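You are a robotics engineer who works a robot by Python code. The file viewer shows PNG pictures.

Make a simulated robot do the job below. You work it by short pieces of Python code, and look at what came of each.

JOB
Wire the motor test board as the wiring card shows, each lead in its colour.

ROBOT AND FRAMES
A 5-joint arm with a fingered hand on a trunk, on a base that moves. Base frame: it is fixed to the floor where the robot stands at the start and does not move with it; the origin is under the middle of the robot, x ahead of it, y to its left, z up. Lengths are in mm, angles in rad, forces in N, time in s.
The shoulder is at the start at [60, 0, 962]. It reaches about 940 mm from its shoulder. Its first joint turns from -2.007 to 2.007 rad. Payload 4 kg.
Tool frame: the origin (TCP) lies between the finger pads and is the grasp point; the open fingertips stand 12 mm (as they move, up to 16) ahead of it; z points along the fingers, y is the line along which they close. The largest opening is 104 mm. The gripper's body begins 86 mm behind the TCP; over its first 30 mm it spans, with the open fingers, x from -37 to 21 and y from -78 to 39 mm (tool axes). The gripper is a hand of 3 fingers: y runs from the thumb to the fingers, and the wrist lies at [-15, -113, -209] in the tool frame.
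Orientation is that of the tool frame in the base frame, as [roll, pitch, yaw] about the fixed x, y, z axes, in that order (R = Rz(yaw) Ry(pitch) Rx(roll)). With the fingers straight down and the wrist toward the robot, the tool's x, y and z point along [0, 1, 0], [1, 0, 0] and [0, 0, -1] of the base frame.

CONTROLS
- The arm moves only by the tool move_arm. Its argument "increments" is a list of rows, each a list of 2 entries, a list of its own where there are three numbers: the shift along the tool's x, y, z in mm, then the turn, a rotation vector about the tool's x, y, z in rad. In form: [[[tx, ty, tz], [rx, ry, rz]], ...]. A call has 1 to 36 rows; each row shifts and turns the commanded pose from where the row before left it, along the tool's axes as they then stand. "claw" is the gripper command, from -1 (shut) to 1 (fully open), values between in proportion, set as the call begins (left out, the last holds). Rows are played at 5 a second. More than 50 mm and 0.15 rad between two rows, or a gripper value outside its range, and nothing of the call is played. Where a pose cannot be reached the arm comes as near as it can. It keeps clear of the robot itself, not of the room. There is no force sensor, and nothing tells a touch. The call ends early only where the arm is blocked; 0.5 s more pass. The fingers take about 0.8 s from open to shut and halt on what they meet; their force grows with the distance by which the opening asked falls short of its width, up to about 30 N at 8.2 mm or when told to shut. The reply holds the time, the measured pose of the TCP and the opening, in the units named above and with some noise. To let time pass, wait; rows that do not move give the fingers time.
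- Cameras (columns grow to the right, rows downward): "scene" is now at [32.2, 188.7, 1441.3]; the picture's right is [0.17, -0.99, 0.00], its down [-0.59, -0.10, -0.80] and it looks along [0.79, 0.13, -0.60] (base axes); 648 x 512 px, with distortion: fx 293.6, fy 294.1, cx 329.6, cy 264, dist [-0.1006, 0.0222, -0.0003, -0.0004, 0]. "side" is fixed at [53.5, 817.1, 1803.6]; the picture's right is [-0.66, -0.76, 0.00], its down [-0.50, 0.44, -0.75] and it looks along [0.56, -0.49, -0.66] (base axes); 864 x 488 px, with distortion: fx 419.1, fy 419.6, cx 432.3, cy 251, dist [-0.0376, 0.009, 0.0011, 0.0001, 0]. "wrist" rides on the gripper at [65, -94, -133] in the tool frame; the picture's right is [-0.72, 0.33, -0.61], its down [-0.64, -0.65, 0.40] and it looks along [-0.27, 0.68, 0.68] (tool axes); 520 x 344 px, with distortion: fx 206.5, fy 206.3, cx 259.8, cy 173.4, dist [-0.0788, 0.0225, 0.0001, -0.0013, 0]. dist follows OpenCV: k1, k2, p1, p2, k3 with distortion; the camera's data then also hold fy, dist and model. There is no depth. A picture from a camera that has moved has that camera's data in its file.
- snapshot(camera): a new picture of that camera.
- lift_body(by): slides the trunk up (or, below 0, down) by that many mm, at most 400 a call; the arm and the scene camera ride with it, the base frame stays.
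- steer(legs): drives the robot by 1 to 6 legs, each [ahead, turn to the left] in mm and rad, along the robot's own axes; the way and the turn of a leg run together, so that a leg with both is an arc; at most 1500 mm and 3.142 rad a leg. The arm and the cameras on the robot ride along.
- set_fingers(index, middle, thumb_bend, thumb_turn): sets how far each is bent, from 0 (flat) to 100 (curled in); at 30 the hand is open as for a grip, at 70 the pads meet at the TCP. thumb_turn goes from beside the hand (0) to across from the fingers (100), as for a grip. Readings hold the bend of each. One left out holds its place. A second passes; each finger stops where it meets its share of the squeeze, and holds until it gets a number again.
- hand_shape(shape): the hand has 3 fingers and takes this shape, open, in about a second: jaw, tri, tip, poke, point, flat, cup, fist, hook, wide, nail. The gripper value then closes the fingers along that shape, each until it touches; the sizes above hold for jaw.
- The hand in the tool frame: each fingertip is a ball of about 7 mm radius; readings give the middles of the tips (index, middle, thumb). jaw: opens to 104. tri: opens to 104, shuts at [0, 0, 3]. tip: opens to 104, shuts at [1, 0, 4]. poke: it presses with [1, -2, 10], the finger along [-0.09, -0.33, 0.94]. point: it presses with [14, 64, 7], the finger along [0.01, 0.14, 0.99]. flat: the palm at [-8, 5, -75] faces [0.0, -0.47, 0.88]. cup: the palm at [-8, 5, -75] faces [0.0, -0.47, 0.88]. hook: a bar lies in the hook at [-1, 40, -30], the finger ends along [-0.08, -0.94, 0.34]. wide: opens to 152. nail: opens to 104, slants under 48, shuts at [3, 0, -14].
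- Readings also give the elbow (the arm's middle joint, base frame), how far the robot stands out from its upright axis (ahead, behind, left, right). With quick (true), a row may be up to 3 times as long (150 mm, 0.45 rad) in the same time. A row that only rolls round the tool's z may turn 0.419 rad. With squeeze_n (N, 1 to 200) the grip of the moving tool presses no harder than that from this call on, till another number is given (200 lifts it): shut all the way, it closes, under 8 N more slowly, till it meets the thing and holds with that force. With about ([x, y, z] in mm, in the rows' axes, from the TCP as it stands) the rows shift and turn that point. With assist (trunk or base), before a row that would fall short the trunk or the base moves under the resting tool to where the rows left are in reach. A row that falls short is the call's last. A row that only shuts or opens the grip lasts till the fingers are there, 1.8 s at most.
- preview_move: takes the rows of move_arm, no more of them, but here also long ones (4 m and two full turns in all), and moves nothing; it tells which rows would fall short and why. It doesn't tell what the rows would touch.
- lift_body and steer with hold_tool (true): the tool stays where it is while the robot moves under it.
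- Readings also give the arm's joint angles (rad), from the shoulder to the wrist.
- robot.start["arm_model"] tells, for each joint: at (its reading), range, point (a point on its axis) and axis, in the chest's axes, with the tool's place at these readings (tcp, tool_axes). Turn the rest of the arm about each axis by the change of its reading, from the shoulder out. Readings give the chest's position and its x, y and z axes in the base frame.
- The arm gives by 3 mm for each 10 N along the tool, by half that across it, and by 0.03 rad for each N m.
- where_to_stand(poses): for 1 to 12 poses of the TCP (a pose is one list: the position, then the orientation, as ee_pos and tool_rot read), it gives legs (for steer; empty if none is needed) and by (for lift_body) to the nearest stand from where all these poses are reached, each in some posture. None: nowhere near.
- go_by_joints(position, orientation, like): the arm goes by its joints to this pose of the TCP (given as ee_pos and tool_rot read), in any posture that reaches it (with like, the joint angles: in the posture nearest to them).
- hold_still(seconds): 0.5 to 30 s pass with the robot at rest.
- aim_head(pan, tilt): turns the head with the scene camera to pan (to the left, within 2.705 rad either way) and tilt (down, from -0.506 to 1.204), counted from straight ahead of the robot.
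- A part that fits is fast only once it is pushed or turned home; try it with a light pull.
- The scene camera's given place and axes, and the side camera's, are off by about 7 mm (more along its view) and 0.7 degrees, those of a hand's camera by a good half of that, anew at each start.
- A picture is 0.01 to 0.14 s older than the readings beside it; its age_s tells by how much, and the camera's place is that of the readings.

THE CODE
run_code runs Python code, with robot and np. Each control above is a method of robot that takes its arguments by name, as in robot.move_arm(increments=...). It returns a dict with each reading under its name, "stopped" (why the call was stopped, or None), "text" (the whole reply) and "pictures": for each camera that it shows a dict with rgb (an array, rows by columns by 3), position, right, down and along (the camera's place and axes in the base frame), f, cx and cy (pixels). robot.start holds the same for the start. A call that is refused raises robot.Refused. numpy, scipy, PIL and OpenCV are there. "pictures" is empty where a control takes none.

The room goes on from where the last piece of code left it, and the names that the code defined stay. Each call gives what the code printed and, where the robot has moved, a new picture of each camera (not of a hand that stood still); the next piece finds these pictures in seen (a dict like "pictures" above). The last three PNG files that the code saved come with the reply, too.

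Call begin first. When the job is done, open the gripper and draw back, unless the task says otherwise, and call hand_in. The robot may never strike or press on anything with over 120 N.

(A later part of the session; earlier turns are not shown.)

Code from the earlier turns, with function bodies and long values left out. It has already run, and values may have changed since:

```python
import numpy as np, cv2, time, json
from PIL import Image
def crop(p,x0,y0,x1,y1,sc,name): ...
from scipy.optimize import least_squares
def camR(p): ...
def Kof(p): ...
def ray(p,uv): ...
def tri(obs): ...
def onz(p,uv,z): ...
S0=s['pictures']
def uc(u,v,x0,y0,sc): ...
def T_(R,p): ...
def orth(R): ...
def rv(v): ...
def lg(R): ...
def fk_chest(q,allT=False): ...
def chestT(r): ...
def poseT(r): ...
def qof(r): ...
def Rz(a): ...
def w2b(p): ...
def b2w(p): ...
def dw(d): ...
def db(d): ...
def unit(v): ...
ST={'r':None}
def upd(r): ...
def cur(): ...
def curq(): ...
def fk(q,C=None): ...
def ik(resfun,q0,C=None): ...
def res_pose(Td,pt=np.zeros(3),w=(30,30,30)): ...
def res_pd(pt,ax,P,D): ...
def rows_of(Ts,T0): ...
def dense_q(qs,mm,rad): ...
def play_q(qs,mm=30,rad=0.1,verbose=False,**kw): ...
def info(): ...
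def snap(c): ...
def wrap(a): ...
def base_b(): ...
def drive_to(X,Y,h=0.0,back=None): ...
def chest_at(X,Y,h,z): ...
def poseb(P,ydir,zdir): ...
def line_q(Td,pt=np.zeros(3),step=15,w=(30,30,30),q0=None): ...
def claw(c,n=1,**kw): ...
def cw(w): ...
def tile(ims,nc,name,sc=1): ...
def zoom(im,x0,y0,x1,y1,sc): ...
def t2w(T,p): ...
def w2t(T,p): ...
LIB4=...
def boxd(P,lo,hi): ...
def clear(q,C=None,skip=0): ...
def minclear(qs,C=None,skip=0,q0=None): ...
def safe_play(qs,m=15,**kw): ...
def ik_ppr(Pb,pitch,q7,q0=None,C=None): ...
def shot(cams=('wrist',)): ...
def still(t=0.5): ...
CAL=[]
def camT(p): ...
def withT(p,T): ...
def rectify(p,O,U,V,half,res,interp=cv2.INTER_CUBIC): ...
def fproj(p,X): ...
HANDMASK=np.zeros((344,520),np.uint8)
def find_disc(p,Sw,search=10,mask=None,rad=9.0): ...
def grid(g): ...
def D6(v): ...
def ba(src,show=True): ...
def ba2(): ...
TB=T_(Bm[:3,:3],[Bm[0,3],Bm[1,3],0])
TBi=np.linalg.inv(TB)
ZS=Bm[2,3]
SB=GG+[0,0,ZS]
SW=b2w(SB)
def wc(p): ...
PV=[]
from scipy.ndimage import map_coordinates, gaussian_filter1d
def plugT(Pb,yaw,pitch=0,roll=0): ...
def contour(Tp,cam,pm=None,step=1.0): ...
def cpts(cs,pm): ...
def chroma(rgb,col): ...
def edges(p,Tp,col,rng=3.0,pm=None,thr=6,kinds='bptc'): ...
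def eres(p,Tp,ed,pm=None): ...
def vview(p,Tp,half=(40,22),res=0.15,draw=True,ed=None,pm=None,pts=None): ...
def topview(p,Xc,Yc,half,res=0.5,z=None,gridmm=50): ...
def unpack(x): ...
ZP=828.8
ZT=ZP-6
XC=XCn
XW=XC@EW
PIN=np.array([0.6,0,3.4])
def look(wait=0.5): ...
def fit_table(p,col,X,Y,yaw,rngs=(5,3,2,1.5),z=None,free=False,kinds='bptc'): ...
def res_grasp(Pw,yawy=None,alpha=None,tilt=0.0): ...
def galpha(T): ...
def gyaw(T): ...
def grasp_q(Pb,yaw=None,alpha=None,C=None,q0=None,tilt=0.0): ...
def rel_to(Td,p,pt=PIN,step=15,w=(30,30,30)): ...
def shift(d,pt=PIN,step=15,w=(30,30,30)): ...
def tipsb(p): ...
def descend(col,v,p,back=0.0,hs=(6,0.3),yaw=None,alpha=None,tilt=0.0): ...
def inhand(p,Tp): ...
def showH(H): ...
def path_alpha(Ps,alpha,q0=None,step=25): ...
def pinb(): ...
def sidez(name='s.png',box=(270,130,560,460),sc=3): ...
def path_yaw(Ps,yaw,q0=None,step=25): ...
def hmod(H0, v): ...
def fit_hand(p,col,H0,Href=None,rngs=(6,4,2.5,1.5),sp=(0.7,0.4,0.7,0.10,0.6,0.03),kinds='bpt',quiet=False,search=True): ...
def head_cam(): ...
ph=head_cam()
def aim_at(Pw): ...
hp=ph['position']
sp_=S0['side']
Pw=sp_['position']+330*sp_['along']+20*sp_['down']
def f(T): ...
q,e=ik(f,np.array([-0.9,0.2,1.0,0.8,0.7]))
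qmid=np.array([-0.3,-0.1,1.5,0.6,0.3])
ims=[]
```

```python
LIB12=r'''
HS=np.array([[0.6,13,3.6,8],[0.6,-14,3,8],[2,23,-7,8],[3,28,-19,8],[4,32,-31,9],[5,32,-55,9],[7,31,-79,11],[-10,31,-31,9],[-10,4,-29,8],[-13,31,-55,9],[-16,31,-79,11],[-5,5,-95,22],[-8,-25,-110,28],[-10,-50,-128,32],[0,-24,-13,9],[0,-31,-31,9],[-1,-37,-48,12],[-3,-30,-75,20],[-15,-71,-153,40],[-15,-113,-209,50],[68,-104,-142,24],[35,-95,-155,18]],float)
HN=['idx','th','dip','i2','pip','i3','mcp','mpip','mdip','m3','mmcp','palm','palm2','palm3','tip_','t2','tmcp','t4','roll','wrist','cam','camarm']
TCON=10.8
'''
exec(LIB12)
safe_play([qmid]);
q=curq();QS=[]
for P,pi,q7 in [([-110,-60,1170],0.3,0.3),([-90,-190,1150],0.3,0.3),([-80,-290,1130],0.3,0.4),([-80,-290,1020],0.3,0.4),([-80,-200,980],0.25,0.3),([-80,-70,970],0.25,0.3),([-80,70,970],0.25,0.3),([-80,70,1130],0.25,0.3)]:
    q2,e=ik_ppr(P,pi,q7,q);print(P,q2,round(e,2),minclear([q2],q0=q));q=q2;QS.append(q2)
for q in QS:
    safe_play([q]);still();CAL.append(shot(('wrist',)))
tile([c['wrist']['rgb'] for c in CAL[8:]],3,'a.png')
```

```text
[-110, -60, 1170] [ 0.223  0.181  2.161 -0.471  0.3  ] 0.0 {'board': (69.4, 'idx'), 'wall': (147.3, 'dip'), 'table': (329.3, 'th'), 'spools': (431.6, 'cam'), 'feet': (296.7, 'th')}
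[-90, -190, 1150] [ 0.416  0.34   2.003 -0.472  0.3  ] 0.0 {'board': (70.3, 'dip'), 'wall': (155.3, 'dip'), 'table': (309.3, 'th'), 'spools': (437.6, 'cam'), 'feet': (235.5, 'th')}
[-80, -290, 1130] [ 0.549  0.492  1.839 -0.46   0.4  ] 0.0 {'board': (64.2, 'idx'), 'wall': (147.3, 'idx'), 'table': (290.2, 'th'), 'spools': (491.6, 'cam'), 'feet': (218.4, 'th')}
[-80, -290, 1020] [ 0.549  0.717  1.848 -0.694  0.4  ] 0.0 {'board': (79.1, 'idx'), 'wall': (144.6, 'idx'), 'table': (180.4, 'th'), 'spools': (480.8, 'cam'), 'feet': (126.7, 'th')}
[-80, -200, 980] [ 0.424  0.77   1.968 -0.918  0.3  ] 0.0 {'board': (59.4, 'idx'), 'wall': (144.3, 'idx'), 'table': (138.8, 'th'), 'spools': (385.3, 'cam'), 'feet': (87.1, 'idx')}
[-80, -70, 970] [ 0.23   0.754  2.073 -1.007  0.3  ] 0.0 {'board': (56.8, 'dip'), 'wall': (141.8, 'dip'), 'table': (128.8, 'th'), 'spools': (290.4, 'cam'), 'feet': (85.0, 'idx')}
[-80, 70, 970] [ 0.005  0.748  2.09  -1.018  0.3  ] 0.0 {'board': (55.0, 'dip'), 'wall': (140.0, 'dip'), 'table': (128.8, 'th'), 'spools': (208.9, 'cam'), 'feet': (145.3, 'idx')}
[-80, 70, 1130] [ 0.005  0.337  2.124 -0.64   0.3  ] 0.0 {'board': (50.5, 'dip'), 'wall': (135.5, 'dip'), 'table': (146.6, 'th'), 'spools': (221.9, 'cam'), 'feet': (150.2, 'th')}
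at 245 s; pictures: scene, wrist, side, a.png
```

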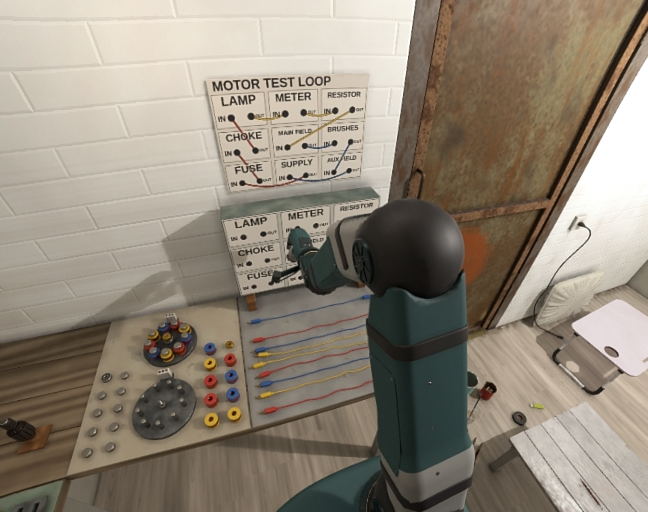

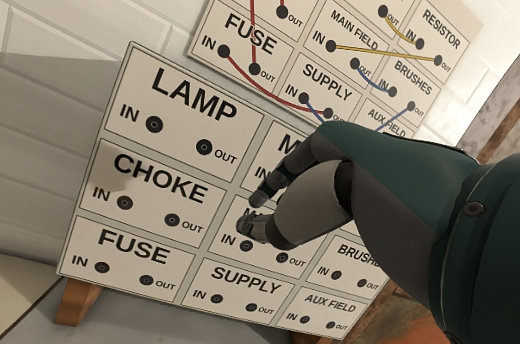

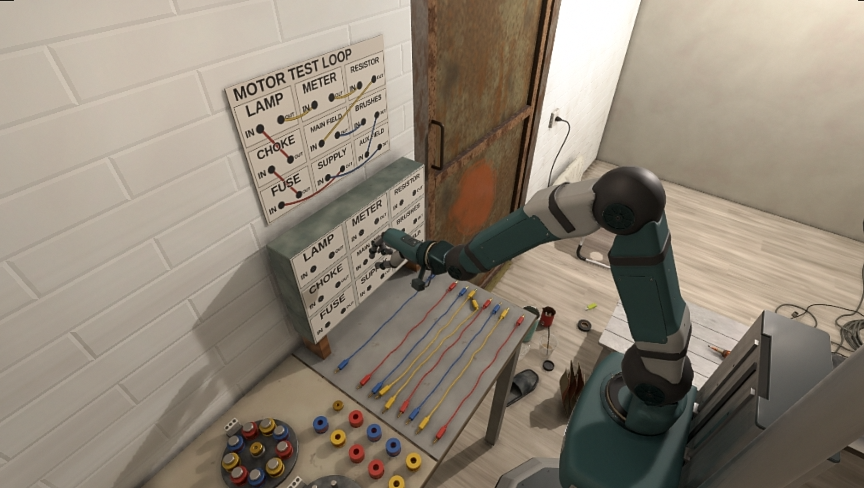

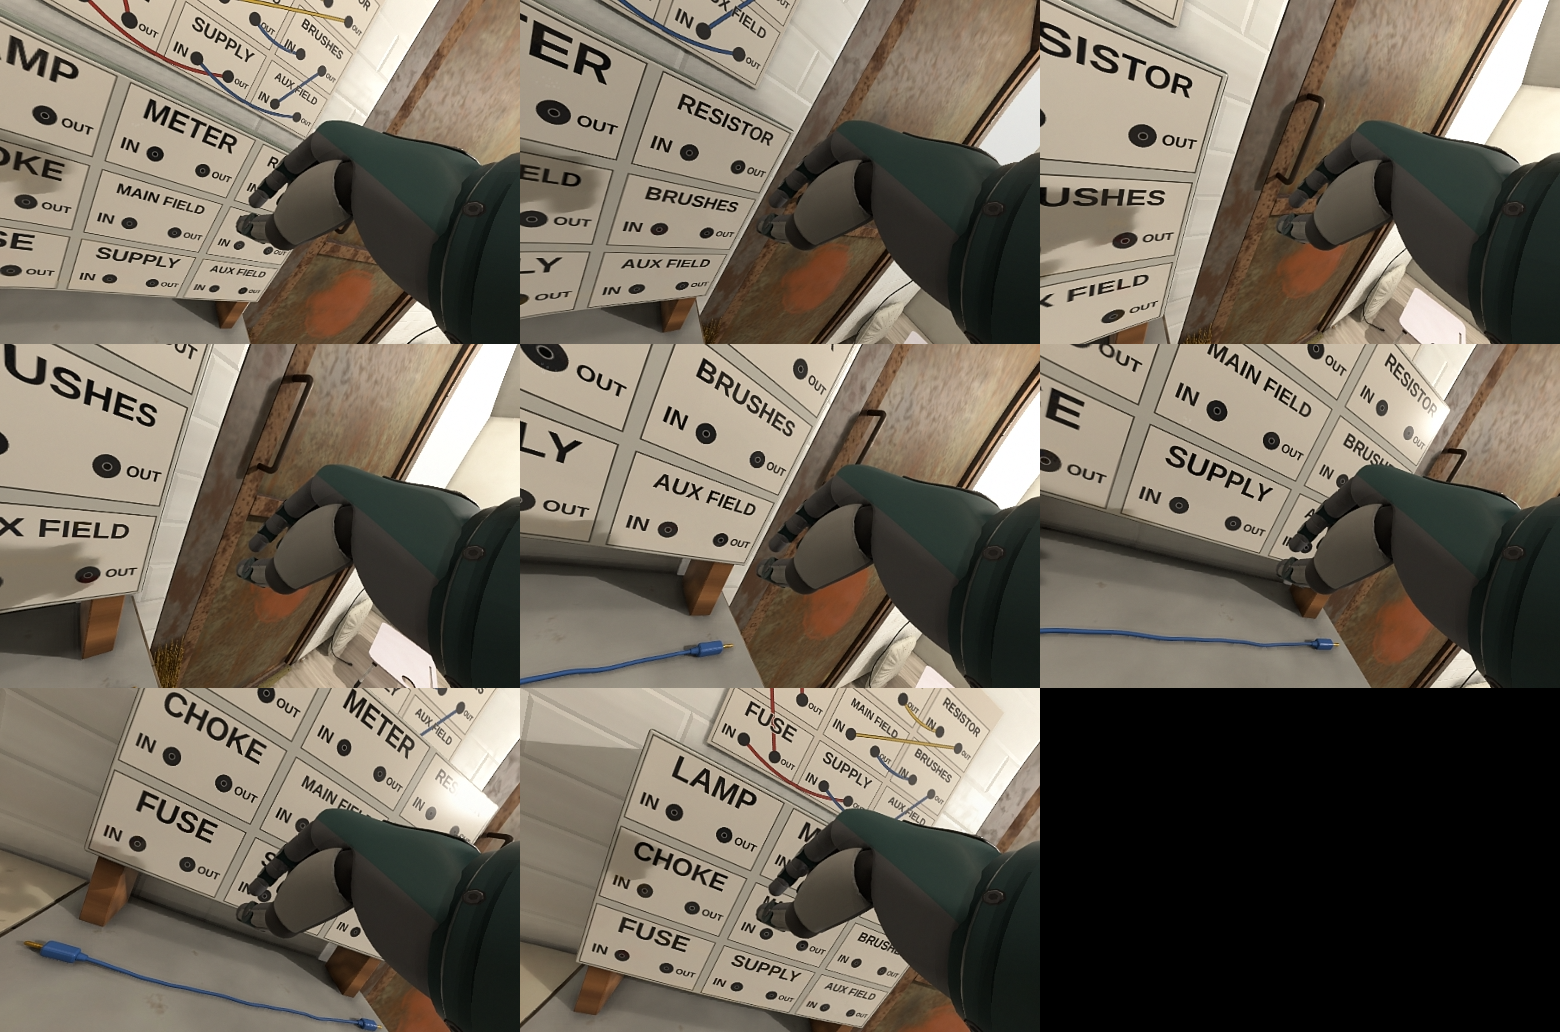

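```python
LIB13=r'''
TRES=0.5;TH=(240,152);TZ=ZS+17
def texO(): return b2w([0,0,TZ])
def normg(im,k=41):
    g=im.astype(np.float32).mean(2) if im.ndim==3 else im.astype(np.float32)
    bg=cv2.morphologyEx(cv2.GaussianBlur(g,(0,0),1.5),cv2.MORPH_CLOSE,cv2.getStructuringElement(cv2.MORPH_ELLIPSE,(k,k)))
    return np.clip(g/(cv2.GaussianBlur(bg,(0,0),3)+5),0,1.2)
def rect_board(p,mask=None):
    im,uv=rectify(p,texO(),dw([0,-1,0]),dw([0,0,-1]),TH,TRES);H,W=p['rgb'].shape[:2]
    ok=(uv[...,0]>1)&(uv[...,0]<W-2)&(uv[...,1]>1)&(uv[...,1]<H-2)
    if mask is not None: ok&=cv2.remap(mask,uv[...,0],uv[...,1],cv2.INTER_NEAREST)==0
    du=np.gradient(uv,axis=1)/TRES;dv=np.gradient(uv,axis=0)/TRES
    a=(du*du).sum(2);b=(du*dv).sum(2);c=(dv*dv).sum(2);smin=np.sqrt(np.maximum((a+c)/2-np.sqrt(((a-c)/2)**2+b*b),0))
    return im,uv,ok,smin,du,dv
def pnp(p,X,uv,sig=0.12,prior=(1.2,0.003),T0=None):
    T0=camT(p) if T0 is None else T0
    def f(v):
        e=(fproj(withT(p,T0@D6(v)),X)-uv)/sig;n=np.linalg.norm(e,axis=1,keepdims=True)+1e-9
        e=e/n*2*np.sqrt(np.log1p((n/2)**2));return np.r_[e.ravel(),v[:3]/prior[0],v[3:]/prior[1]]
    v0=least_squares(lambda v:np.r_[((fproj(withT(p,T0@D6(v)),X)-uv)/0.3).ravel(),v[:3]/prior[0],v[3:]/prior[1]],np.zeros(6),loss='soft_l1',x_scale=[1,1,1,.003,.003,.003]).x
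    sol=least_squares(f,v0,x_scale=[1,1,1,.003,.003,.003]);pp=withT(p,T0@D6(sol.x));e=np.linalg.norm(fproj(pp,X)-uv,axis=1)
    pp['cov']=np.linalg.inv(sol.jac.T@sol.jac);return pp,e
def pnp_discs(p,mask=None,search=5,prior=(1.2,0.003)):
    T0=camT(p)
    for it in range(2):
        X=[];U=[]
        for S in SW.reshape(-1,3):
            d=find_disc(p,S,search if it==0 else 3,mask)
            if d and d[1]>0.85: X.append(S);U.append(d[0])
        if not X: return p,np.zeros(0)
        p,e=pnp(p,np.array(X),np.array(U),prior=prior,T0=T0)
    return p,e
def match_tex(p,mask=None,search=8,thr=0.8,smin0=0.2,tex=None):
    tex=TEX if tex is None else tex
    im,uv,ok,smin,du,dv=rect_board(p,mask);g=normg(im);h=14;X=[];U=[]
    f=im.astype(np.float32);ok=ok&(np.abs(f[...,0]-f[...,2])<0.36*(f.max(2)+25))&(f[...,2]<f[...,0]+12)
    for i,j in FEAT:
        s_=search
        if not ok[j-h-2:j+h+3,i-h-2:i+h+3].all() or smin[j,i]<smin0: continue
        J=np.c_[du[j,i],dv[j,i]]*TRES;Ci=np.linalg.inv(J.T@J)*0.5**2+0.3*np.eye(2);r_=int(min(12,3*np.sqrt(Ci.max())+1))
        xx,yy=np.meshgrid(np.arange(-r_,r_+1),np.arange(-r_,r_+1));Cv=np.linalg.inv(Ci);K=np.exp(-0.5*(Cv[0,0]*xx*xx+2*Cv[0,1]*xx*yy+Cv[1,1]*yy*yy)).astype(np.float32)
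        a=max(0,j-h-s_-r_);b=max(0,i-h-s_-r_);sub=cv2.filter2D(tex[a:j+h+s_+r_+1,b:i+h+s_+r_+1],-1,K/K.sum())
        big=sub[j-h-s_-a:j+h+s_+1-a,i-h-s_-b:i+h+s_+1-b] if j-h-s_>=0 and i-h-s_>=0 else None
        if big is None or big.shape!=(2*(h+s_)+1,)*2: continue
        sc=cv2.matchTemplate(big,g[j-h:j+h+1,i-h:i+h+1],cv2.TM_CCOEFF_NORMED);jj,ii=np.unravel_index(sc.argmax(),sc.shape)
        if sc[jj,ii]<thr or min(ii,jj)<1 or max(ii,jj)>2*s_-1: continue
        n=sc[jj-1:jj+2,ii-1:ii+2];gr=np.array([n[1,2]-n[1,0],n[2,1]-n[0,1]])/2;hx=(n[2,2]+n[0,0]-n[0,2]-n[2,0])/4
        Hh=np.array([[n[1,2]+n[1,0]-2*n[1,1],hx],[hx,n[2,1]+n[0,1]-2*n[1,1]]])
        if np.linalg.det(Hh)<=1e-9: continue
        d=-np.linalg.solve(Hh,gr)
        if abs(d).max()>1.2: continue
        ti=i+ii-s_+d[0];tj=j+jj-s_+d[1];X.append([0,TH[0]-ti*TRES,TZ+TH[1]-tj*TRES]);U.append(uv[j,i])
    return b2w(np.array(X).reshape(-1,3)),np.array(U,float).reshape(-1,2)
def locate(p,mask=None,prior=(1.5,0.004),search=(10,4),sig=0.15,quiet=False,smin0=0.2):
    T0=camT(p);p0=p
    for s_ in search:
        X,U=match_tex(p,mask,s_,smin0=smin0)
        if len(X)<4: print('  locate: only',len(X));p=dict(p);p['n']=len(X);return p
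        p,e=pnp(p,X,U,sig,prior,T0)
    p['n']=int((e<0.4).sum());p['X']=X;p['U']=U;p['e']=e
    if 'Tt' in p0:
        p['Tt0']=p0['Tt'];p['Tt']=camT(p)@np.linalg.inv(XW)
        if not quiet: print('  locate: %d/%d med %.2f'%(p['n'],len(e),np.median(e)),'tool moved',db(p['Tt'][:3,3]-p0['Tt'][:3,3]).round(1))
    return p
'''
exec(LIB13)
VW=[]
for c in CAL:
    pp,e=pnp_discs(wc(c['wrist']),HANDMASK);print(len(e),np.round(np.median(e),2),end=' | ');VW.append((pp,len(e)))
def build(views):
    num=0;den=0
    for pp in views:
        im,uv,ok,smin,_,_=rect_board(pp,cv2.dilate(HANDMASK,np.ones((7,7),np.uint8)));ok2=cv2.erode(ok.astype(np.uint8),np.ones((5,5),np.uint8))
        im=im.copy();im[~ok]=0;w=ok2*np.minimum(smin,1.6)**5*np.minimum(cv2.distanceTransform(ok2,cv2.DIST_L2,3)/20,1)**2;num=num+w*normg(im);den=den+w
    return (num/(den+1e-9)).astype(np.float32)
TEX=build([v for v,n in VW if n>=5])
def feats():
    m=np.zeros(TEX.shape,np.uint8);m[22:-22,22:-22]=1
    c=cv2.goodFeaturesToTrack(cv2.GaussianBlur(TEX,(0,0),1.5),700,0.05,11,mask=m,blockSize=15);return [(int(a),int(b)) for a,b in c[:,0]]
FEAT=feats();print(len(FEAT))
VW2=[]
for pp,n in VW:
    t0=time.time();p2=locate(pp,HANDMASK);VW2.append(p2);print(n,p2['n'],np.median(p2['e']).round(2),db(p2['position']-pp['position']).round(2),round(time.time()-t0,2))
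TEX=build(VW2);FEAT=feats()
im=cv2.cvtColor((np.clip(TEX,0,1)*255).astype(np.uint8),cv2.COLOR_GRAY2RGB)
for f_ in FEAT: cv2.circle(im,f_,1,(255,0,0),-1)
for S in SB.reshape(-1,3): cv2.drawMarker(im,(int(round((TH[0]-S[1])/TRES)),int(round((TZ+TH[1]-S[2])/TRES))),(0,255,0),0,8)
Image.fromarray(im).save('a.png')
```

```text
12 0.07 | 7 0.06 | 11 0.06 | 8 0.08 | 5 0.03 | 10 0.07 | 12 0.07 | 8 0.06 | 10 0.07 | 7 0.03 | 3 0.04 | 2 0.04 | 5 0.02 | 6 0.07 | 6 0.05 | 12 0.03 | 384
12 102 0.06 [0.09 0.   0.03] 1.42
7 69 0.05 [-0.18 -0.08 -0.22] 1.19
11 100 0.06 [ 0.03 -0.06 -0.01] 1.43
8 52 0.05 [ 0.03 -0.02 -0.03] 1.25
5 51 0.07 [ 0.04 -0.1  -0.02] 1.35
10 88 0.06 [ 0.09 -0.01  0.07] 1.53
12 112 0.06 [0.09 0.01 0.06] 1.44
8 90 0.05 [-0.03  0.   -0.11] 1.36
10 105 0.07 [ 0.11 -0.14  0.06] 1.47
7 67 0.05 [0.1  0.1  0.03] 1.29
3 15 0.04 [-0.55  0.3  -0.15] 1.24
2 21 0.05 [-0.39 -0.17 -0.34] 1.21
5 43 0.04 [-0.03  0.07 -0.07] 1.2
6 78 0.05 [-0.07  0.02  0.13] 1.28
6 94 0.05 [-0.02 -0.14 -0.2 ] 1.31
12 114 0.06 [-0.01 -0.04 -0.07] 1.67
at 245 s; pictures: a.png
```

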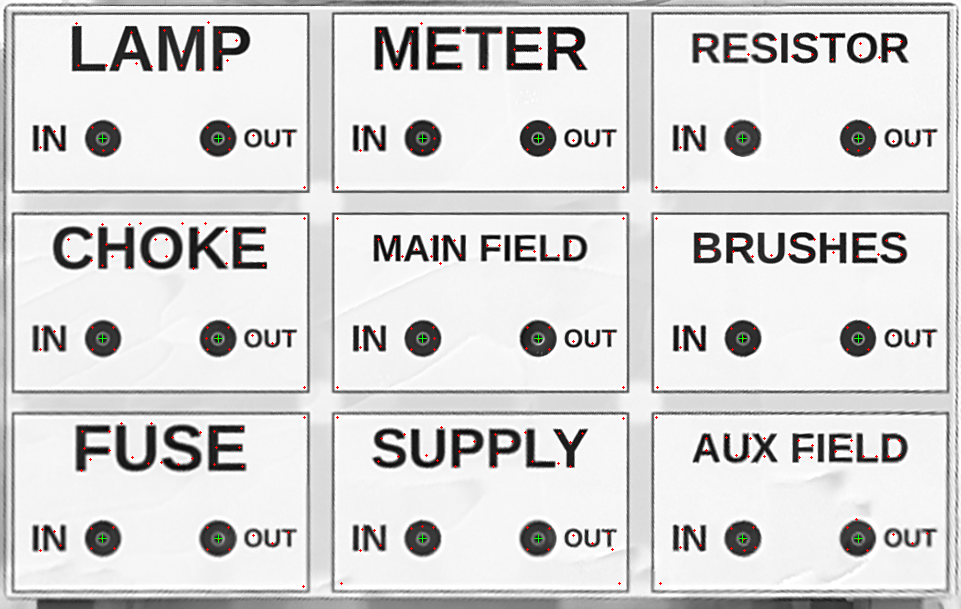

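```python
def f(x):
    Bd=D6(np.r_[x[:3],0,0,x[3]]);E=XW@D6(x[4:10]);res=[]
    for c,v in zip(CAL,VW2):
        Tc=TB@Bd@TBi@camT(v)@np.linalg.inv(E)
        for Tm in (c['T'],camT(c['wrist'])@np.linalg.inv(XC)):
            D=np.linalg.inv(Tm)@Tc;res.append(np.r_[D[:3,3]/0.8,lg(D[:3,:3])/0.0018])
    return np.concatenate(res)
sol=least_squares(f,np.zeros(10),x_scale='jac');print(sol.x,np.sqrt(np.diag(np.linalg.inv(sol.jac.T@sol.jac))),np.sqrt(np.mean(sol.fun**2)))
Bd=TB@D6(np.r_[sol.x[:3],0,0,0])@TBi
print('new mount',(XW@D6(sol.x[4:10]))[:3,3],XW[:3,3])
# side camera
pside=S0['side'];
for it in range(2): pside,e=pnp_discs(pside,None,14,prior=(8,0.015));print(len(e),np.median(e))
pside=locate(pside,None,prior=(8,0.015),smin0=0.1);print(pside['n'],np.median(pside['e']),pside['position']-S0['side']['position'],np.sqrt(np.diag(pside['cov'])))
LIB14=r'''
def ins_q(Ptip,H,q0=None,C=None,D=(1,0,0)):
    tip=t2w(H,[16.3,0,0]);ax=H[:3,0]
    if q0 is None: q0=ik_ppr(np.array(Ptip)-[30,0,0],0.9,1.4,np.array([0,0.4,1.6,0.5,1.4]),C)[0]
    q,e=ik(res_pd(tip,ax,b2w(Ptip),unit(dw(D))),q0,C)
    if e>0.5: raise Exception('no insertion pose %.1f'%e)
    return q
def Hnom(alpha,below=4.5,fwd=16):
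    a=np.radians(alpha);x=np.array([np.cos(a),0,np.sin(a)]);y=np.array([0,-1.,0]);z=np.cross(x,y);return T_(np.c_[x,y,z],PIN+fwd*x-below*z)
'''
exec(LIB14)
Hn=Hnom(50);q=ins_q(SB[2,5]-[15,0,0],Hn);print(q,clear(q),clear(ins_q(SB[2,5]+[16,0,0],Hn)))
safe_play([ins_q(SB[2,5]-[80,0,-40],Hn),q]);p=locate(look(),HANDMASK)
for d in [(2,0,0),(2,0,0),(-2,0,0),(0,1,0),(0,1,0),(0,-1,0),(0,-1,0),(0,0,1),(0,0,1),(0,0,-1),(0,0,-1),(0,0,-.5),(0,0,.5),(0,.5,0),(0,-.5,0)]:
    T0=p['Tt'];r=play_q(shift(d));p=locate(look(),HANDMASK,quiet=True)
    print(d,db(p['Tt'][:3,3]-T0[:3,3]).round(2),(1000*lg(T0[:3,:3].T@p['Tt'][:3,:3])).round(1),p['n'],db(p['Tt0'][:3,3]-p['Tt'][:3,3]).round(1),db(cur()[:3,3]-p['Tt'][:3,3]).round(1))
```

```text
[ 0.57  -0.268 -0.071  0.     0.219 -0.108  0.384  0.    -0.    -0.   ] [0.498 0.299 0.43  0.001 0.417 0.289 0.511 0.    0.001 0.   ] 0.7085935750097043
new mount [  63.245  -97.604 -133.158] [  63.437  -98.008 -133.24 ]
18 0.03925145959858305
18 0.03966924739401259
327 0.12417733608352542 [-3.061  0.073  3.247] [0.403 0.387 0.222 0.    0.    0.   ]
[ 0.409  0.787  1.697 -0.057  1.723] {'board': (39.1, 'idx'), 'wall': (124.1, 'idx'), 'table': (112.0, 'idx'), 'spools': (465.5, 'wrist'), 'feet': (42.5, 'idx')} {'board': (8.1, 'idx'), 'wall': (93.1, 'idx'), 'table': (111.8, 'idx'), 'spools': (467.9, 'wrist'), 'feet': (21.8, 'idx')}
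  locate: 29/29 med 0.08 tool moved [-0.6  0.4 -1.5]
(2, 0, 0) [ 2.22 -0.74 -0.45] [ 0.1 -0.1  0.1] 26 [ 2.4  0.5 -0. ] [-0.1 -0.6 -0.5]
(2, 0, 0) [ 1.89  0.85 -0.07] [ 1.3 -0.2 -0.1] 27 [1.3 0.5 0. ] [1.3 0.9 1.5]
(-2, 0, 0) [-1.94  0.54 -0.09] [-0.5  0.2  0.1] 30 [ 1.   2.  -0.2] [1.1 1.2 0.4]
(0, 1, 0) [ 0.04  0.02 -0.03] [ 0.3 -0.2 -0.1] 25 [ 0.9  2.  -0.2] [1.1 1.2 0.4]
(0, 1, 0) [ 0.46  1.28 -0.12] [ 1.6 -0.2  0.2] 28 [-0.2  1.1  0.2] [ 2.  -0.8 -0.8]
(0, -1, 0) [-0.29 -1.05  0.89] [-1.2  0.1 -0.1] 23 [0.9 0.9 0.3] [ 1.3 -0.2  0.1]
(0, -1, 0) [ 0.03 -0.05 -1.1 ] [-0.2  0.2 -0.1] 24 [0.4 0.2 1.1] [ 1.1  0.8 -0.3]
(0, 0, 1) [-0.01 -0.01  0.87] [ 0.2 -0.2  0.2] 23 [ 0.5  0.5 -0.4] [ 0.3  0.5 -0.1]
(0, 0, 1) [ 0.03 -0.02  0.86] [-0.3  0.1  0.1] 21 [0.7 1.8 0.1] [ 1.3  0.7 -0.3]
(0, 0, -1) [-0.29 -1.07 -0.13] [-0.9  0.2 -0.3] 28 [ 1.1  0.7 -0.2] [ 0.9 -0.4  0.9]
(0, 0, -1) [ 0.36  0.98 -1.09] [ 1.3 -0.  -0. ] 24 [-0.4  0.9  0.9] [0.9 0.9 0.3]
(0, 0, -0.5) [-0.02 -0.04 -0.01] [-0.1  0.  -0. ] 26 [-0.5  0.9  0.8] [0.9 1.  0.4]
(0, 0, 0.5) [-0.29 -1.01 -0.11] [-1.6 -0.   0.2] 22 [ 1.4  0.4 -0.6] [ 1.9 -0.3 -0. ]
(0, 0.5, 0) [ 0.36  1.   -0.13] [ 1.2  0.  -0. ] 20 [-0.5  0.4  0.1] [ 0.9  0.3 -0.2]
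(0, -0.5, 0) [-0.02 -0.03  0.02] [-0.1 -0.   0. ] 23 [-0.5  0.5  0.1] [ 0.9  0.3 -0.2]
at 265 s; pictures: scene, wrist, side
```

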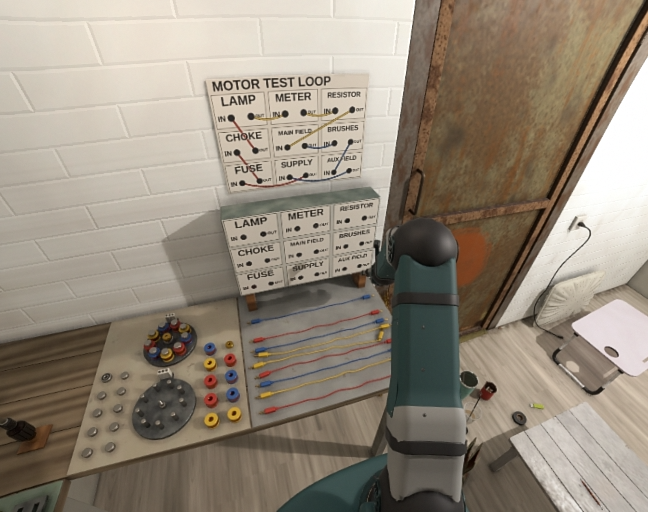

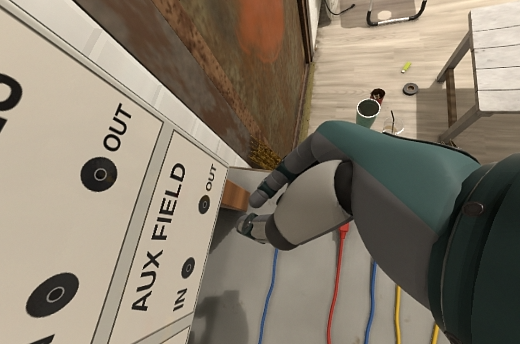

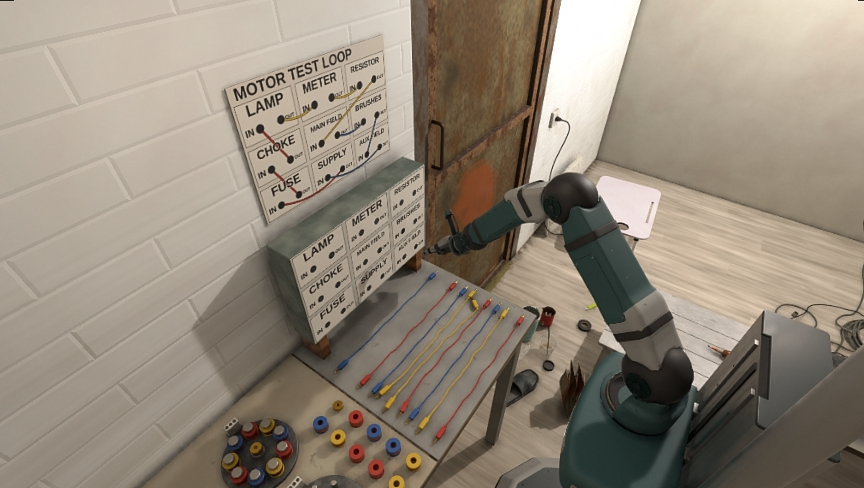

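```python
XW=XW@D6(sol.x[4:10]);EW=np.linalg.inv(XC)@XW
SIDE=camT(pside)
def side(): return withT(snap('side'),SIDE)
LIB15=r'''
def descend(col,v,p,back=0.0,hs=(5,-0.8),yaw=None,alpha=None,tilt=0.0,z0=0.0):
    for h in hs:
        d=np.array([np.cos(v[2]),np.sin(v[2]),0]);Pb=np.array([v[0],v[1],ZT+TCON+h+z0])-back*d
        q=grasp_q(Pb,yaw=(None if alpha is not None else (v[2] if yaw is None else yaw)),alpha=alpha,q0=curq(),tilt=tilt);Td=fk(q)
        play_q(rel_to(Td,p),mm=8,rad=0.05);p=look();v,Tp=fit_table(p,col,*v,rngs=(3,2,1.5),z=ZP+z0)
        d=np.array([np.cos(v[2]),np.sin(v[2]),0]);m=w2b(t2w(p['Tt'],PIN))-[v[0],v[1],ZT]
        print('  pinch along %.1f across %.1f height %.1f'%(m@d,m@np.cross([0,0,1],d),m[2]),'alpha %.1f skew %.1f'%(galpha(p['Tt']),gyaw(p['Tt'])-np.degrees(v[2])))
    return v,Tp,p
def grip(col,v,n):
    claw(-1,squeeze_n=n);r=still(0.8);print('  width',r['width'],r['fingertips'][0],r['fingertips'][2])
    p=look(0);v,Tp=fit_table(p,col,*v,free=True);H=inhand(p,Tp);showH(H);return v,H,p
'''
exec(LIB15)
play_q(shift([-70,0,30]));claw(cw(24))
q1=grasp_q([-150,100,980],alpha=0.3);q2=grasp_q([-80,207,ZT+60],yaw=np.pi/2);q3=grasp_q([-47,207,ZT+35],yaw=np.pi/2)
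print(minclear([q1,q2,q3]),clear(grasp_q([-47,207,ZT+11],yaw=np.pi/2)))
safe_play([q1,q2,q3],m=3);p=look();v,Tp=fit_table(p,'blue',-47,207,np.pi/2);ims=[vview(p,Tp)]
tile(ims,1,'a.png')
```

```text
{'board': (5.0, 'mcp'), 'wall': (90.0, 'mcp'), 'table': (26.8, 'idx'), 'spools': (74.8, 'idx'), 'feet': (1.0, 'pip')} {'board': (5.0, 'mcp'), 'wall': (90.0, 'mcp'), 'table': (2.8, 'idx'), 'spools': (75.0, 'idx'), 'feet': (0.0, 'mcp')}
Traceback (most recent call last):
  File "code33", line 22, in <module>
    safe_play([q1,q2,q3],m=3);p=look();v,Tp=fit_table(p,'blue',-47,207,np.pi/2);ims=[vview(p,Tp)]
    ~~~~~~~~~^^^^^^^^^^^^^^^^
Exception: clearance {'board': (5.0, 'mcp'), 'wall': (90.0, 'mcp'), 'table': (26.8, 'idx'), 'spools': (74.8, 'idx'), 'feet': (1.0, 'pip')}
at 267 s; pictures: scene, wrist, side
```

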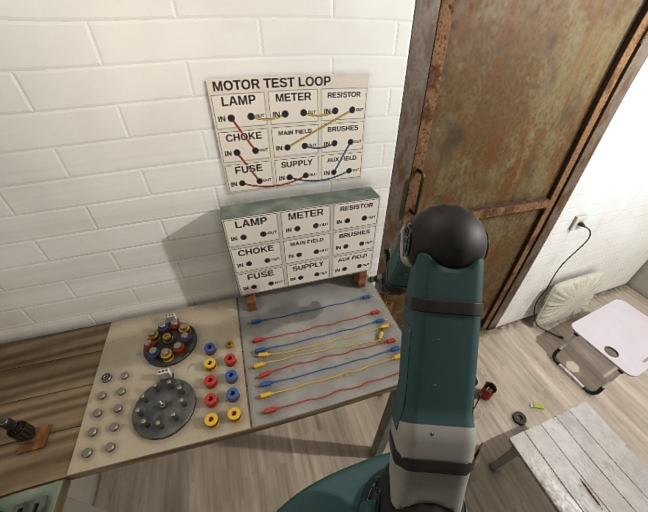

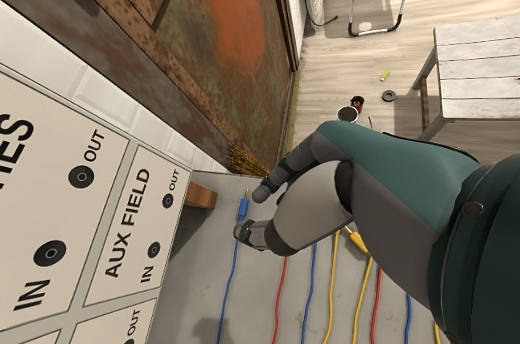

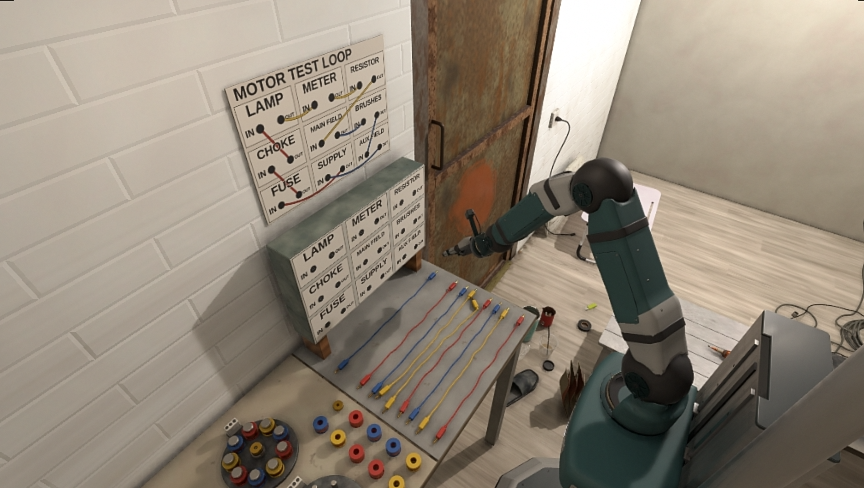

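```python
exec(LIB4.replace("HS=np.array","HS_=np.array").replace("HN=[","HN_=[").replace("ZT=824.","").replace("[-5,195,0],[90,230,915]","[2,190,0],[90,224,915]").replace("[-5,-230,0],[90,-195,915]","[2,-224,0],[90,-190,915]").replace("[0,-245,915],[90,245,1220]","[0,-241,911],[90,241,1216]").replace("[-420,290,0],[100,1000,ZT+45]","[-420,278,0],[100,1000,ZT+40]"))
yw=np.radians(78)
q2=grasp_q([-80,207,ZT+60],yaw=yw);q3=grasp_q([-47,207,ZT+32],yaw=yw)
print(minclear([q1,q2,q3]),clear(grasp_q([-47,207,ZT+11],yaw=yw)),galpha(fk(q3)))
safe_play([q1,q2,q3],m=7);p=look();v,Tp=fit_table(p,'blue',-47,207,np.pi/2);ims=[vview(p,Tp)]
v,Tp,p=descend('blue',v,p,back=2,yaw=yw);ims.append(vview(p,Tp))
v,H,p=grip('blue',v,6);ims.append(vview(p,p['Tt']@H))
tile(ims,2,'a.png')
```

```text
{'board': (10.1, 'i3'), 'wall': (93.6, 'pip'), 'table': (23.8, 'idx'), 'spools': (60.1, 'th'), 'feet': (10.6, 'pip')} {'board': (10.5, 'mcp'), 'wall': (93.6, 'pip'), 'table': (2.8, 'idx'), 'spools': (60.2, 'th'), 'feet': (10.6, 'pip')} 20.593593890165867
plug at [-48.5 205.3] yaw [90.6  0.   0. ] inl 55 / 107 med 0.1
plug at [-48.2 205.6] yaw [90.  0.  0.] inl 83 / 108 med 0.09
  pinch along -3.9 across -1.2 height 14.3 alpha 20.0 skew -11.9
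plug at [-46.6 205.7] yaw [90.1  0.   0. ] inl 80 / 108 med 0.1
  pinch along -1.6 across 0.8 height 11.8 alpha 20.2 skew -12.0
  width 9.1 [1.0, 11.8, 4.2] [0.3, -12.3, 3.0]
plug at [-46.2 206.1] yaw [87.5  1.8  7.2] inl 74 / 107 med 0.09
  in hand: centre [0.7 0.8 9.7] tip [30.  -4.3 19.5] alpha 18.3 skew -9.4 roll 7.5
at 278 s; pictures: scene, wrist, side, a.png
```

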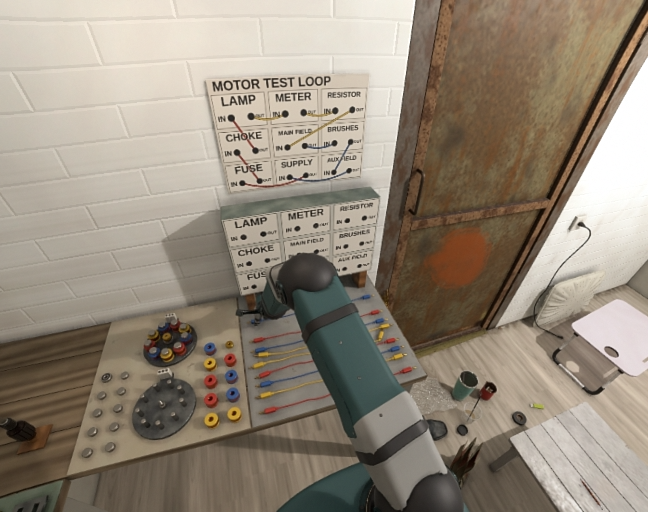

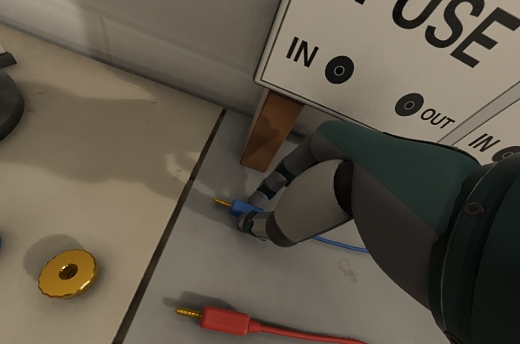

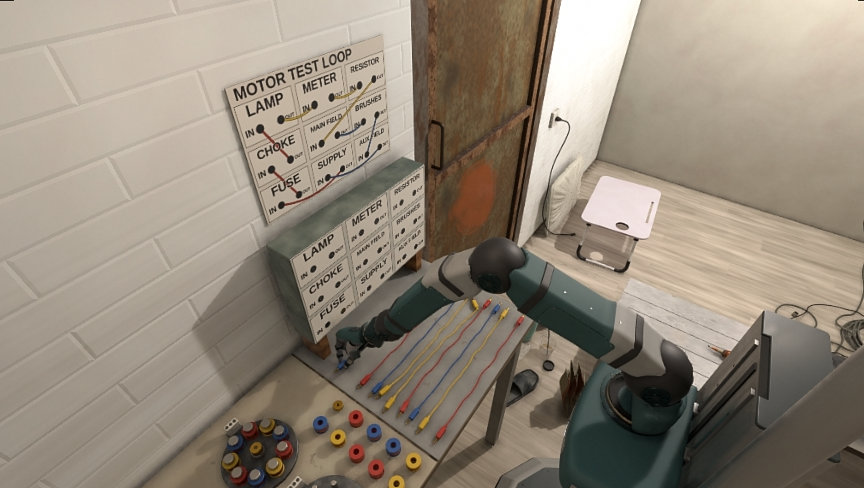

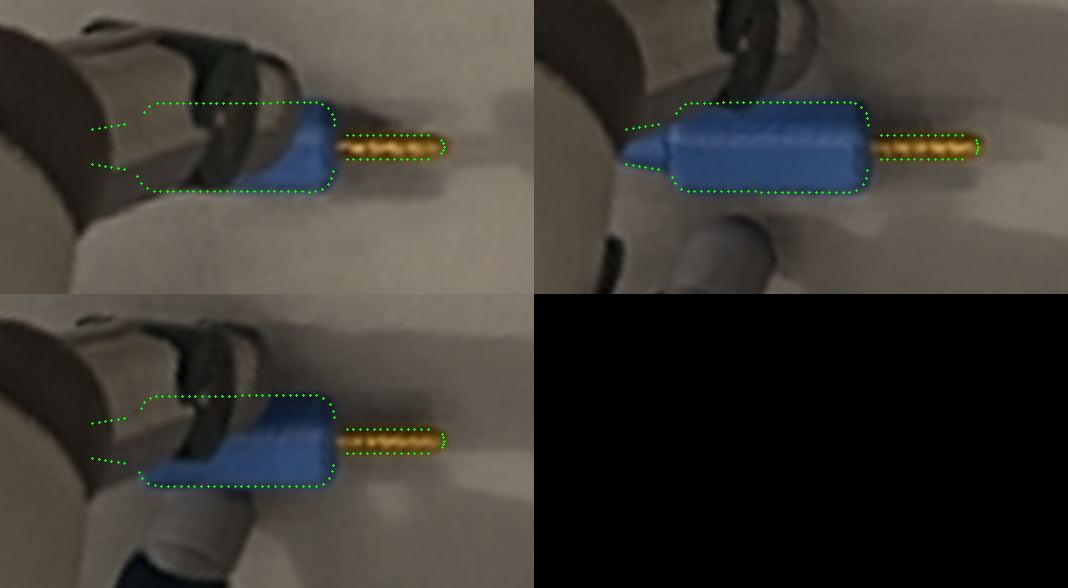

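```python
pl_=locate(p,HANDMASK);print(np.sqrt(np.diag(pl_['cov'])));print('pinch',w2b(t2w(pl_['Tt'],PIN))-[0,0,ZT])
v_,_=fit_table(pl_,'red',-128,206,np.pi/2)
def fit_multi(ps,col,T0,rngs=(3,2,1.5),sp=(3,3,3,.3,.2,.2),kinds='bptc'):
    v=np.zeros(6);sp=np.array(sp);C=T_(np.eye(3),[-10,0,0]);mk=lambda v:T0@C@D6(v)@np.linalg.inv(C)
    for rg in rngs:
        eds=[edges(p,mk(v),col,rg,kinds=kinds) for p in ps]
        def f(v):
            e=np.concatenate([eres(p,mk(v),ed) for p,ed in zip(ps,eds)]);c=max(0.3,rg/6);return np.r_[np.sign(e)*c*np.sqrt(np.log1p((e/c)**2))/0.5,v/sp]
        v=least_squares(f,v,x_scale=[1,1,1,.05,.05,.05]).x
    return mk(v)
pa=locate(wc(CAL[2]['wrist']),HANDMASK)
pb=locate(wc(PV[0]['wrist']),HANDMASK);print(pb['n'])
Tr=fit_multi([pl_,pb],'red',plugT([-128,221,ZP],np.pi/2));print(w2b(Tr[:3,3]),db(Tr[:3,0]))
Tr=fit_multi([locate(wc(CAL[14]['wrist']),HANDMASK),pa,pb],'blue',plugT([-47,221,ZP],np.pi/2));print(w2b(Tr[:3,3]),db(Tr[:3,0]))
Tr=fit_multi([locate(wc(CAL[k]['wrist']),HANDMASK) for k in (12,13,1,6)],'blue',plugT([-48,-221,ZP],-np.pi/2));print(w2b(Tr[:3,3]),db(Tr[:3,0]))
```

```text
locate: 19/19 med 0.07 tool moved [-1.6  0.4 -1.2]
[0.291 0.315 0.299 0.002 0.002 0.001]
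pinch [-48.941 204.409  10.706]
plug at [-129.8  206.4] yaw [89.7  0.   0. ] inl 97 / 109 med 0.21
29
[-129.781  221.608  829.994] [ 0.006  1.    -0.011]
[-49.957 221.47  829.984] [ 0.003  1.    -0.004]
[ -49.267 -222.783  828.91 ] [ 0.024 -0.999 -0.033]
at 278 s; pictures: none, as the robot has not moved
```

```python
ZP=829.7;ZT=ZP-6;TCON=9.9
v,Tp=fit_table(pl_,'blue',*v,free=True);H=inhand(pl_,Tp);showH(H);Hg=H
def Hpiv(H,da): return hmod(H,np.array([0,0,0,0,-da,0]))
p=pl_;ims=[];H1=H
for al,P in [(22,[-70,200]),(34,[-78,195]),(45,[-80,192]),(56,[-82,190])]:
    Td=fk(grasp_q([P[0],P[1],ZT+TCON+1.2],alpha=np.radians(al),q0=curq()));a0=galpha(p['Tt'])
    qs=rel_to(Td,p);safe_play(qs,m=0,mm=6,rad=0.03);p=locate(look(),HANDMASK)
    H1=fit_hand(p,'blue',Hpiv(H1,np.radians(al-a0)),Hg,sp=(0.7,0.4,0.7,0.1,2,0.1));print(al,w2b(t2w(p['Tt'],PIN))-[0,0,ZT],db((p['Tt']@H1)[:3,0]),p['r']['fingertips']);ims.append(vview(p,p['Tt']@H1))
tile(ims,2,'a.png')
```

```text
plug at [-49.1 206.6] yaw [87.7  2.5  6.4] inl 75 / 107 med 0.09
  in hand: centre [ 1.3 -0.6  7.7] tip [30.7 -5.9 17. ] alpha 17.6 skew -9.6 roll 6.8
  locate: 19/19 med 0.07 tool moved [-1.6  2.4 -0.9]
  fit inl 74/95 med 0.10  in hand: centre [ 1.3 -0.6  7.7] tip [30.6 -5.6 17.5] alpha 18.5 skew -9.2 roll 6.7
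22 [-70.145 199.822  10.897] [0.076 0.995 0.06 ] [[1.0, 11.8, 4.2], [-8.6, -1.8, -58.5], [0.3, -12.3, 3.0]]
  locate: 23/23 med 0.08 tool moved [-1.5  0.6  0.9]
  fit inl 75/97 med 0.06  in hand: centre [ 1.  -0.2  7.5] tip [28.3 -5.1 22.1] alpha 28.1 skew -8.9 roll 4.0
34 [-79.731 194.127  10.314] [0.268 0.958 0.103] [[1.0, 11.8, 4.2], [-8.6, -1.8, -58.5], [0.6, -10.8, 2.2]]
  locate: 25/25 med 0.05 tool moved [-0.6  0.7 -0.4]
  fit inl 73/96 med 0.09  in hand: centre [ 0.6 -0.3  7.8] tip [26.3 -4.8 25.1] alpha 34.1 skew -8.1 roll 5.1
45 [-79.594 192.703  11.749] [0.387 0.903 0.185] [[1.0, 11.8, 4.2], [-8.6, -1.8, -58.5], [-0.5, -12.9, 3.2]]
  locate: 14/14 med 0.06 tool moved [-1.  -0.5  0.6]
  fit inl 67/93 med 0.15  in hand: centre [0.4 0.2 7.2] tip [21.5 -4.2 29.9] alpha 47.1 skew -8.1 roll 1.1
56 [-82.266 188.34   10.31 ] [0.466 0.872 0.152] [[1.0, 11.8, 4.2], [-8.6, -1.8, -58.5], [0.0, -10.8, 2.4]]
at 288 s; pictures: scene, wrist, side, a.png
```

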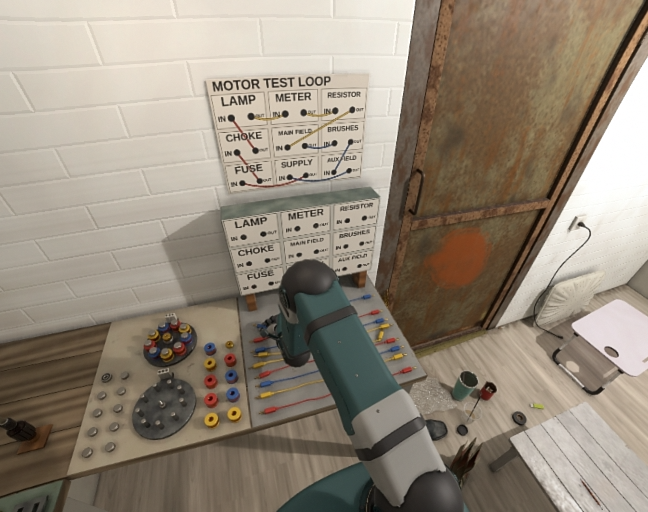

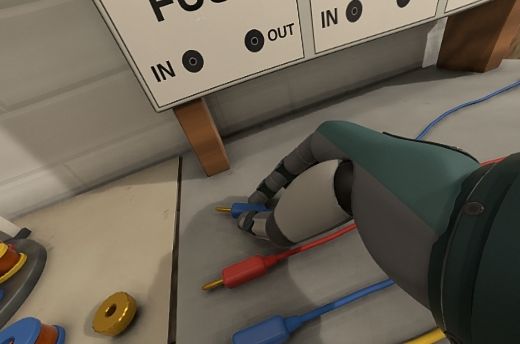

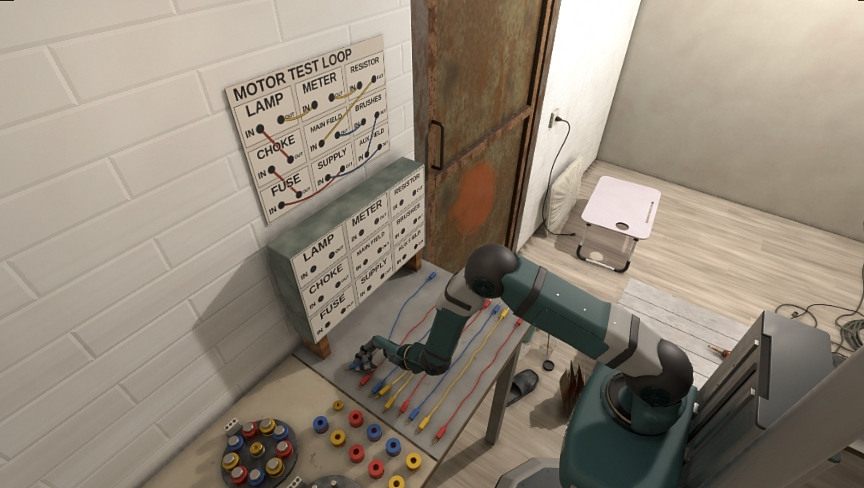

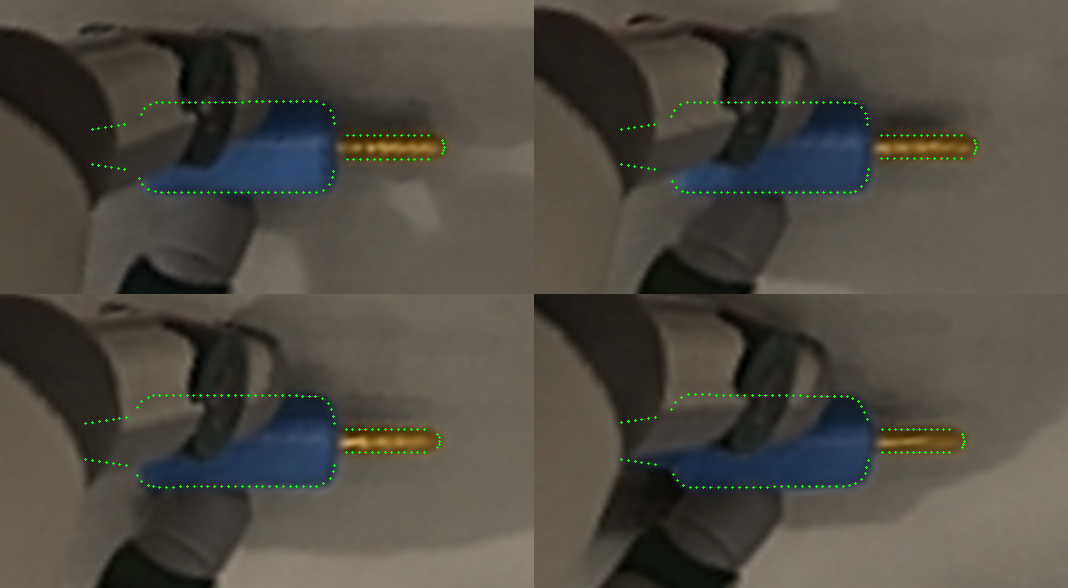

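```python
LIB16=r'''
def fit_hand(p,col,H0,Href=None,rngs=(6,4,2.5,1.5),sp=(0.7,0.4,0.7,0.10,0.6,0.06),kinds='bpt',quiet=False,search=0.6,extra=()):
    Href=H0 if Href is None else Href;sp=np.array(sp)
    R=H0[:3,:3]@Href[:3,:3].T;v=np.r_[H0[:3,3]-(R@(Href[:3,3]-PIN)+PIN),lg(R)]
    mk=lambda v:p['Tt']@hmod(Href,v)
    if search:
        Cg=chroma(p['rgb'],'yellow');best=None
        for a in np.arange(-search,search+.01,0.03):
            vv=v.copy();vv[3:]=lg(rv([0,a,0])@rv(v[3:]));uv=fproj(p,t2w(mk(vv),np.c_[np.arange(3,15.1,1.5),np.zeros((9,2))]));sc=map_coordinates(Cg,[uv[:,1],uv[:,0]],order=1).mean()-8*abs(a)
            if best is None or sc>best[0]: best=(sc,vv)
        v=best[1];rngs=(2.5,2,1.5)
    ps=[p]+list(extra)
    for rg in rngs:
        eds=[edges(q_,mk(v),col,rg if k==0 else min(rg,1.5),kinds=kinds if k==0 else 'bp',thr=6 if k==0 else 8) for k,q_ in enumerate(ps)]
        wt=np.concatenate([[(1.0 if c[0]!='b' else 0.6)*(1 if k==0 else (0.7 if c[0]=='b' else 0.4)) for c in ed['cs']] for k,ed in enumerate(eds)])
        def f(v):
            e=np.concatenate([eres(q_,mk(v),ed) for q_,ed in zip(ps,eds)]);c=max(0.3,rg/6);e=np.sign(e)*c*np.sqrt(np.log1p((e/c)**2));return np.r_[e*wt/0.5,v/sp]
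        sol=least_squares(f,v,x_scale=[1,1,1,.05,.05,.05]);v=sol.x
    Hn=hmod(Href,v)
    if not quiet:
        print('  fit',' '.join('%d/%d'%((abs(eres(q_,mk(v),ed))<0.5).sum(),ed['ntot']) for q_,ed in zip(ps,eds)),end='');showH(Hn)
    return Hn
'''
exec(LIB16)
claw(-1,squeeze_n=30);p=locate(look(),HANDMASK);ps=side()
H1=fit_hand(p,'blue',H1,Hg,sp=(0.7,0.4,0.7,0.1,2,0.1));H2=fit_hand(p,'blue',H1,Hg,sp=(0.7,0.4,0.7,0.1,2,0.1),extra=[ps])
ims=[vview(p,p['Tt']@H2),vview(ps,p['Tt']@H2)]
Ps=[[-82,188,ZT+40]]+[[-75,-175+375*np.cos(t),ZT+385*np.sin(t)] for t in np.radians([15,30,45,60,75])]+[[-70,-90,ZT+440]]
qs=path_alpha(Ps,np.radians(90));print(minclear(qs),qs[-1]);safe_play(qs,mm=15,m=0)
p=look(1.5);H3=fit_hand(p,'blue',H2,H2);ims.append(vview(p,p['Tt']@H3));tile(ims,2,'a.png');sidez()
```

```text
locate: 14/14 med 0.05 tool moved [-1.  -0.5  0.6]
  fit 58/92  in hand: centre [-0.3  0.3  6.7] tip [18.8 -5.6 30.8] alpha 51.7 skew -10.9 roll -0.3
  fit 60/92 30/90  in hand: centre [-0.2  0.4  6.6] tip [18.8 -5.7 30.7] alpha 51.7 skew -11.2 roll -0.6
{'board': (54.3, 'dip'), 'wall': (139.3, 'dip'), 'table': (16.2, 'idx'), 'spools': (74.0, 'th'), 'feet': (60.7, 'idx')} [ 0.277  0.272  2.103 -0.804  1.571]
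  fit 3/92  in hand: centre [-0.2  0.4  6.6] tip [18.8 -5.7 30.7] alpha 51.7 skew -11.2 roll -0.6
at 302 s; pictures: scene, wrist, side, a.png, s.png
```

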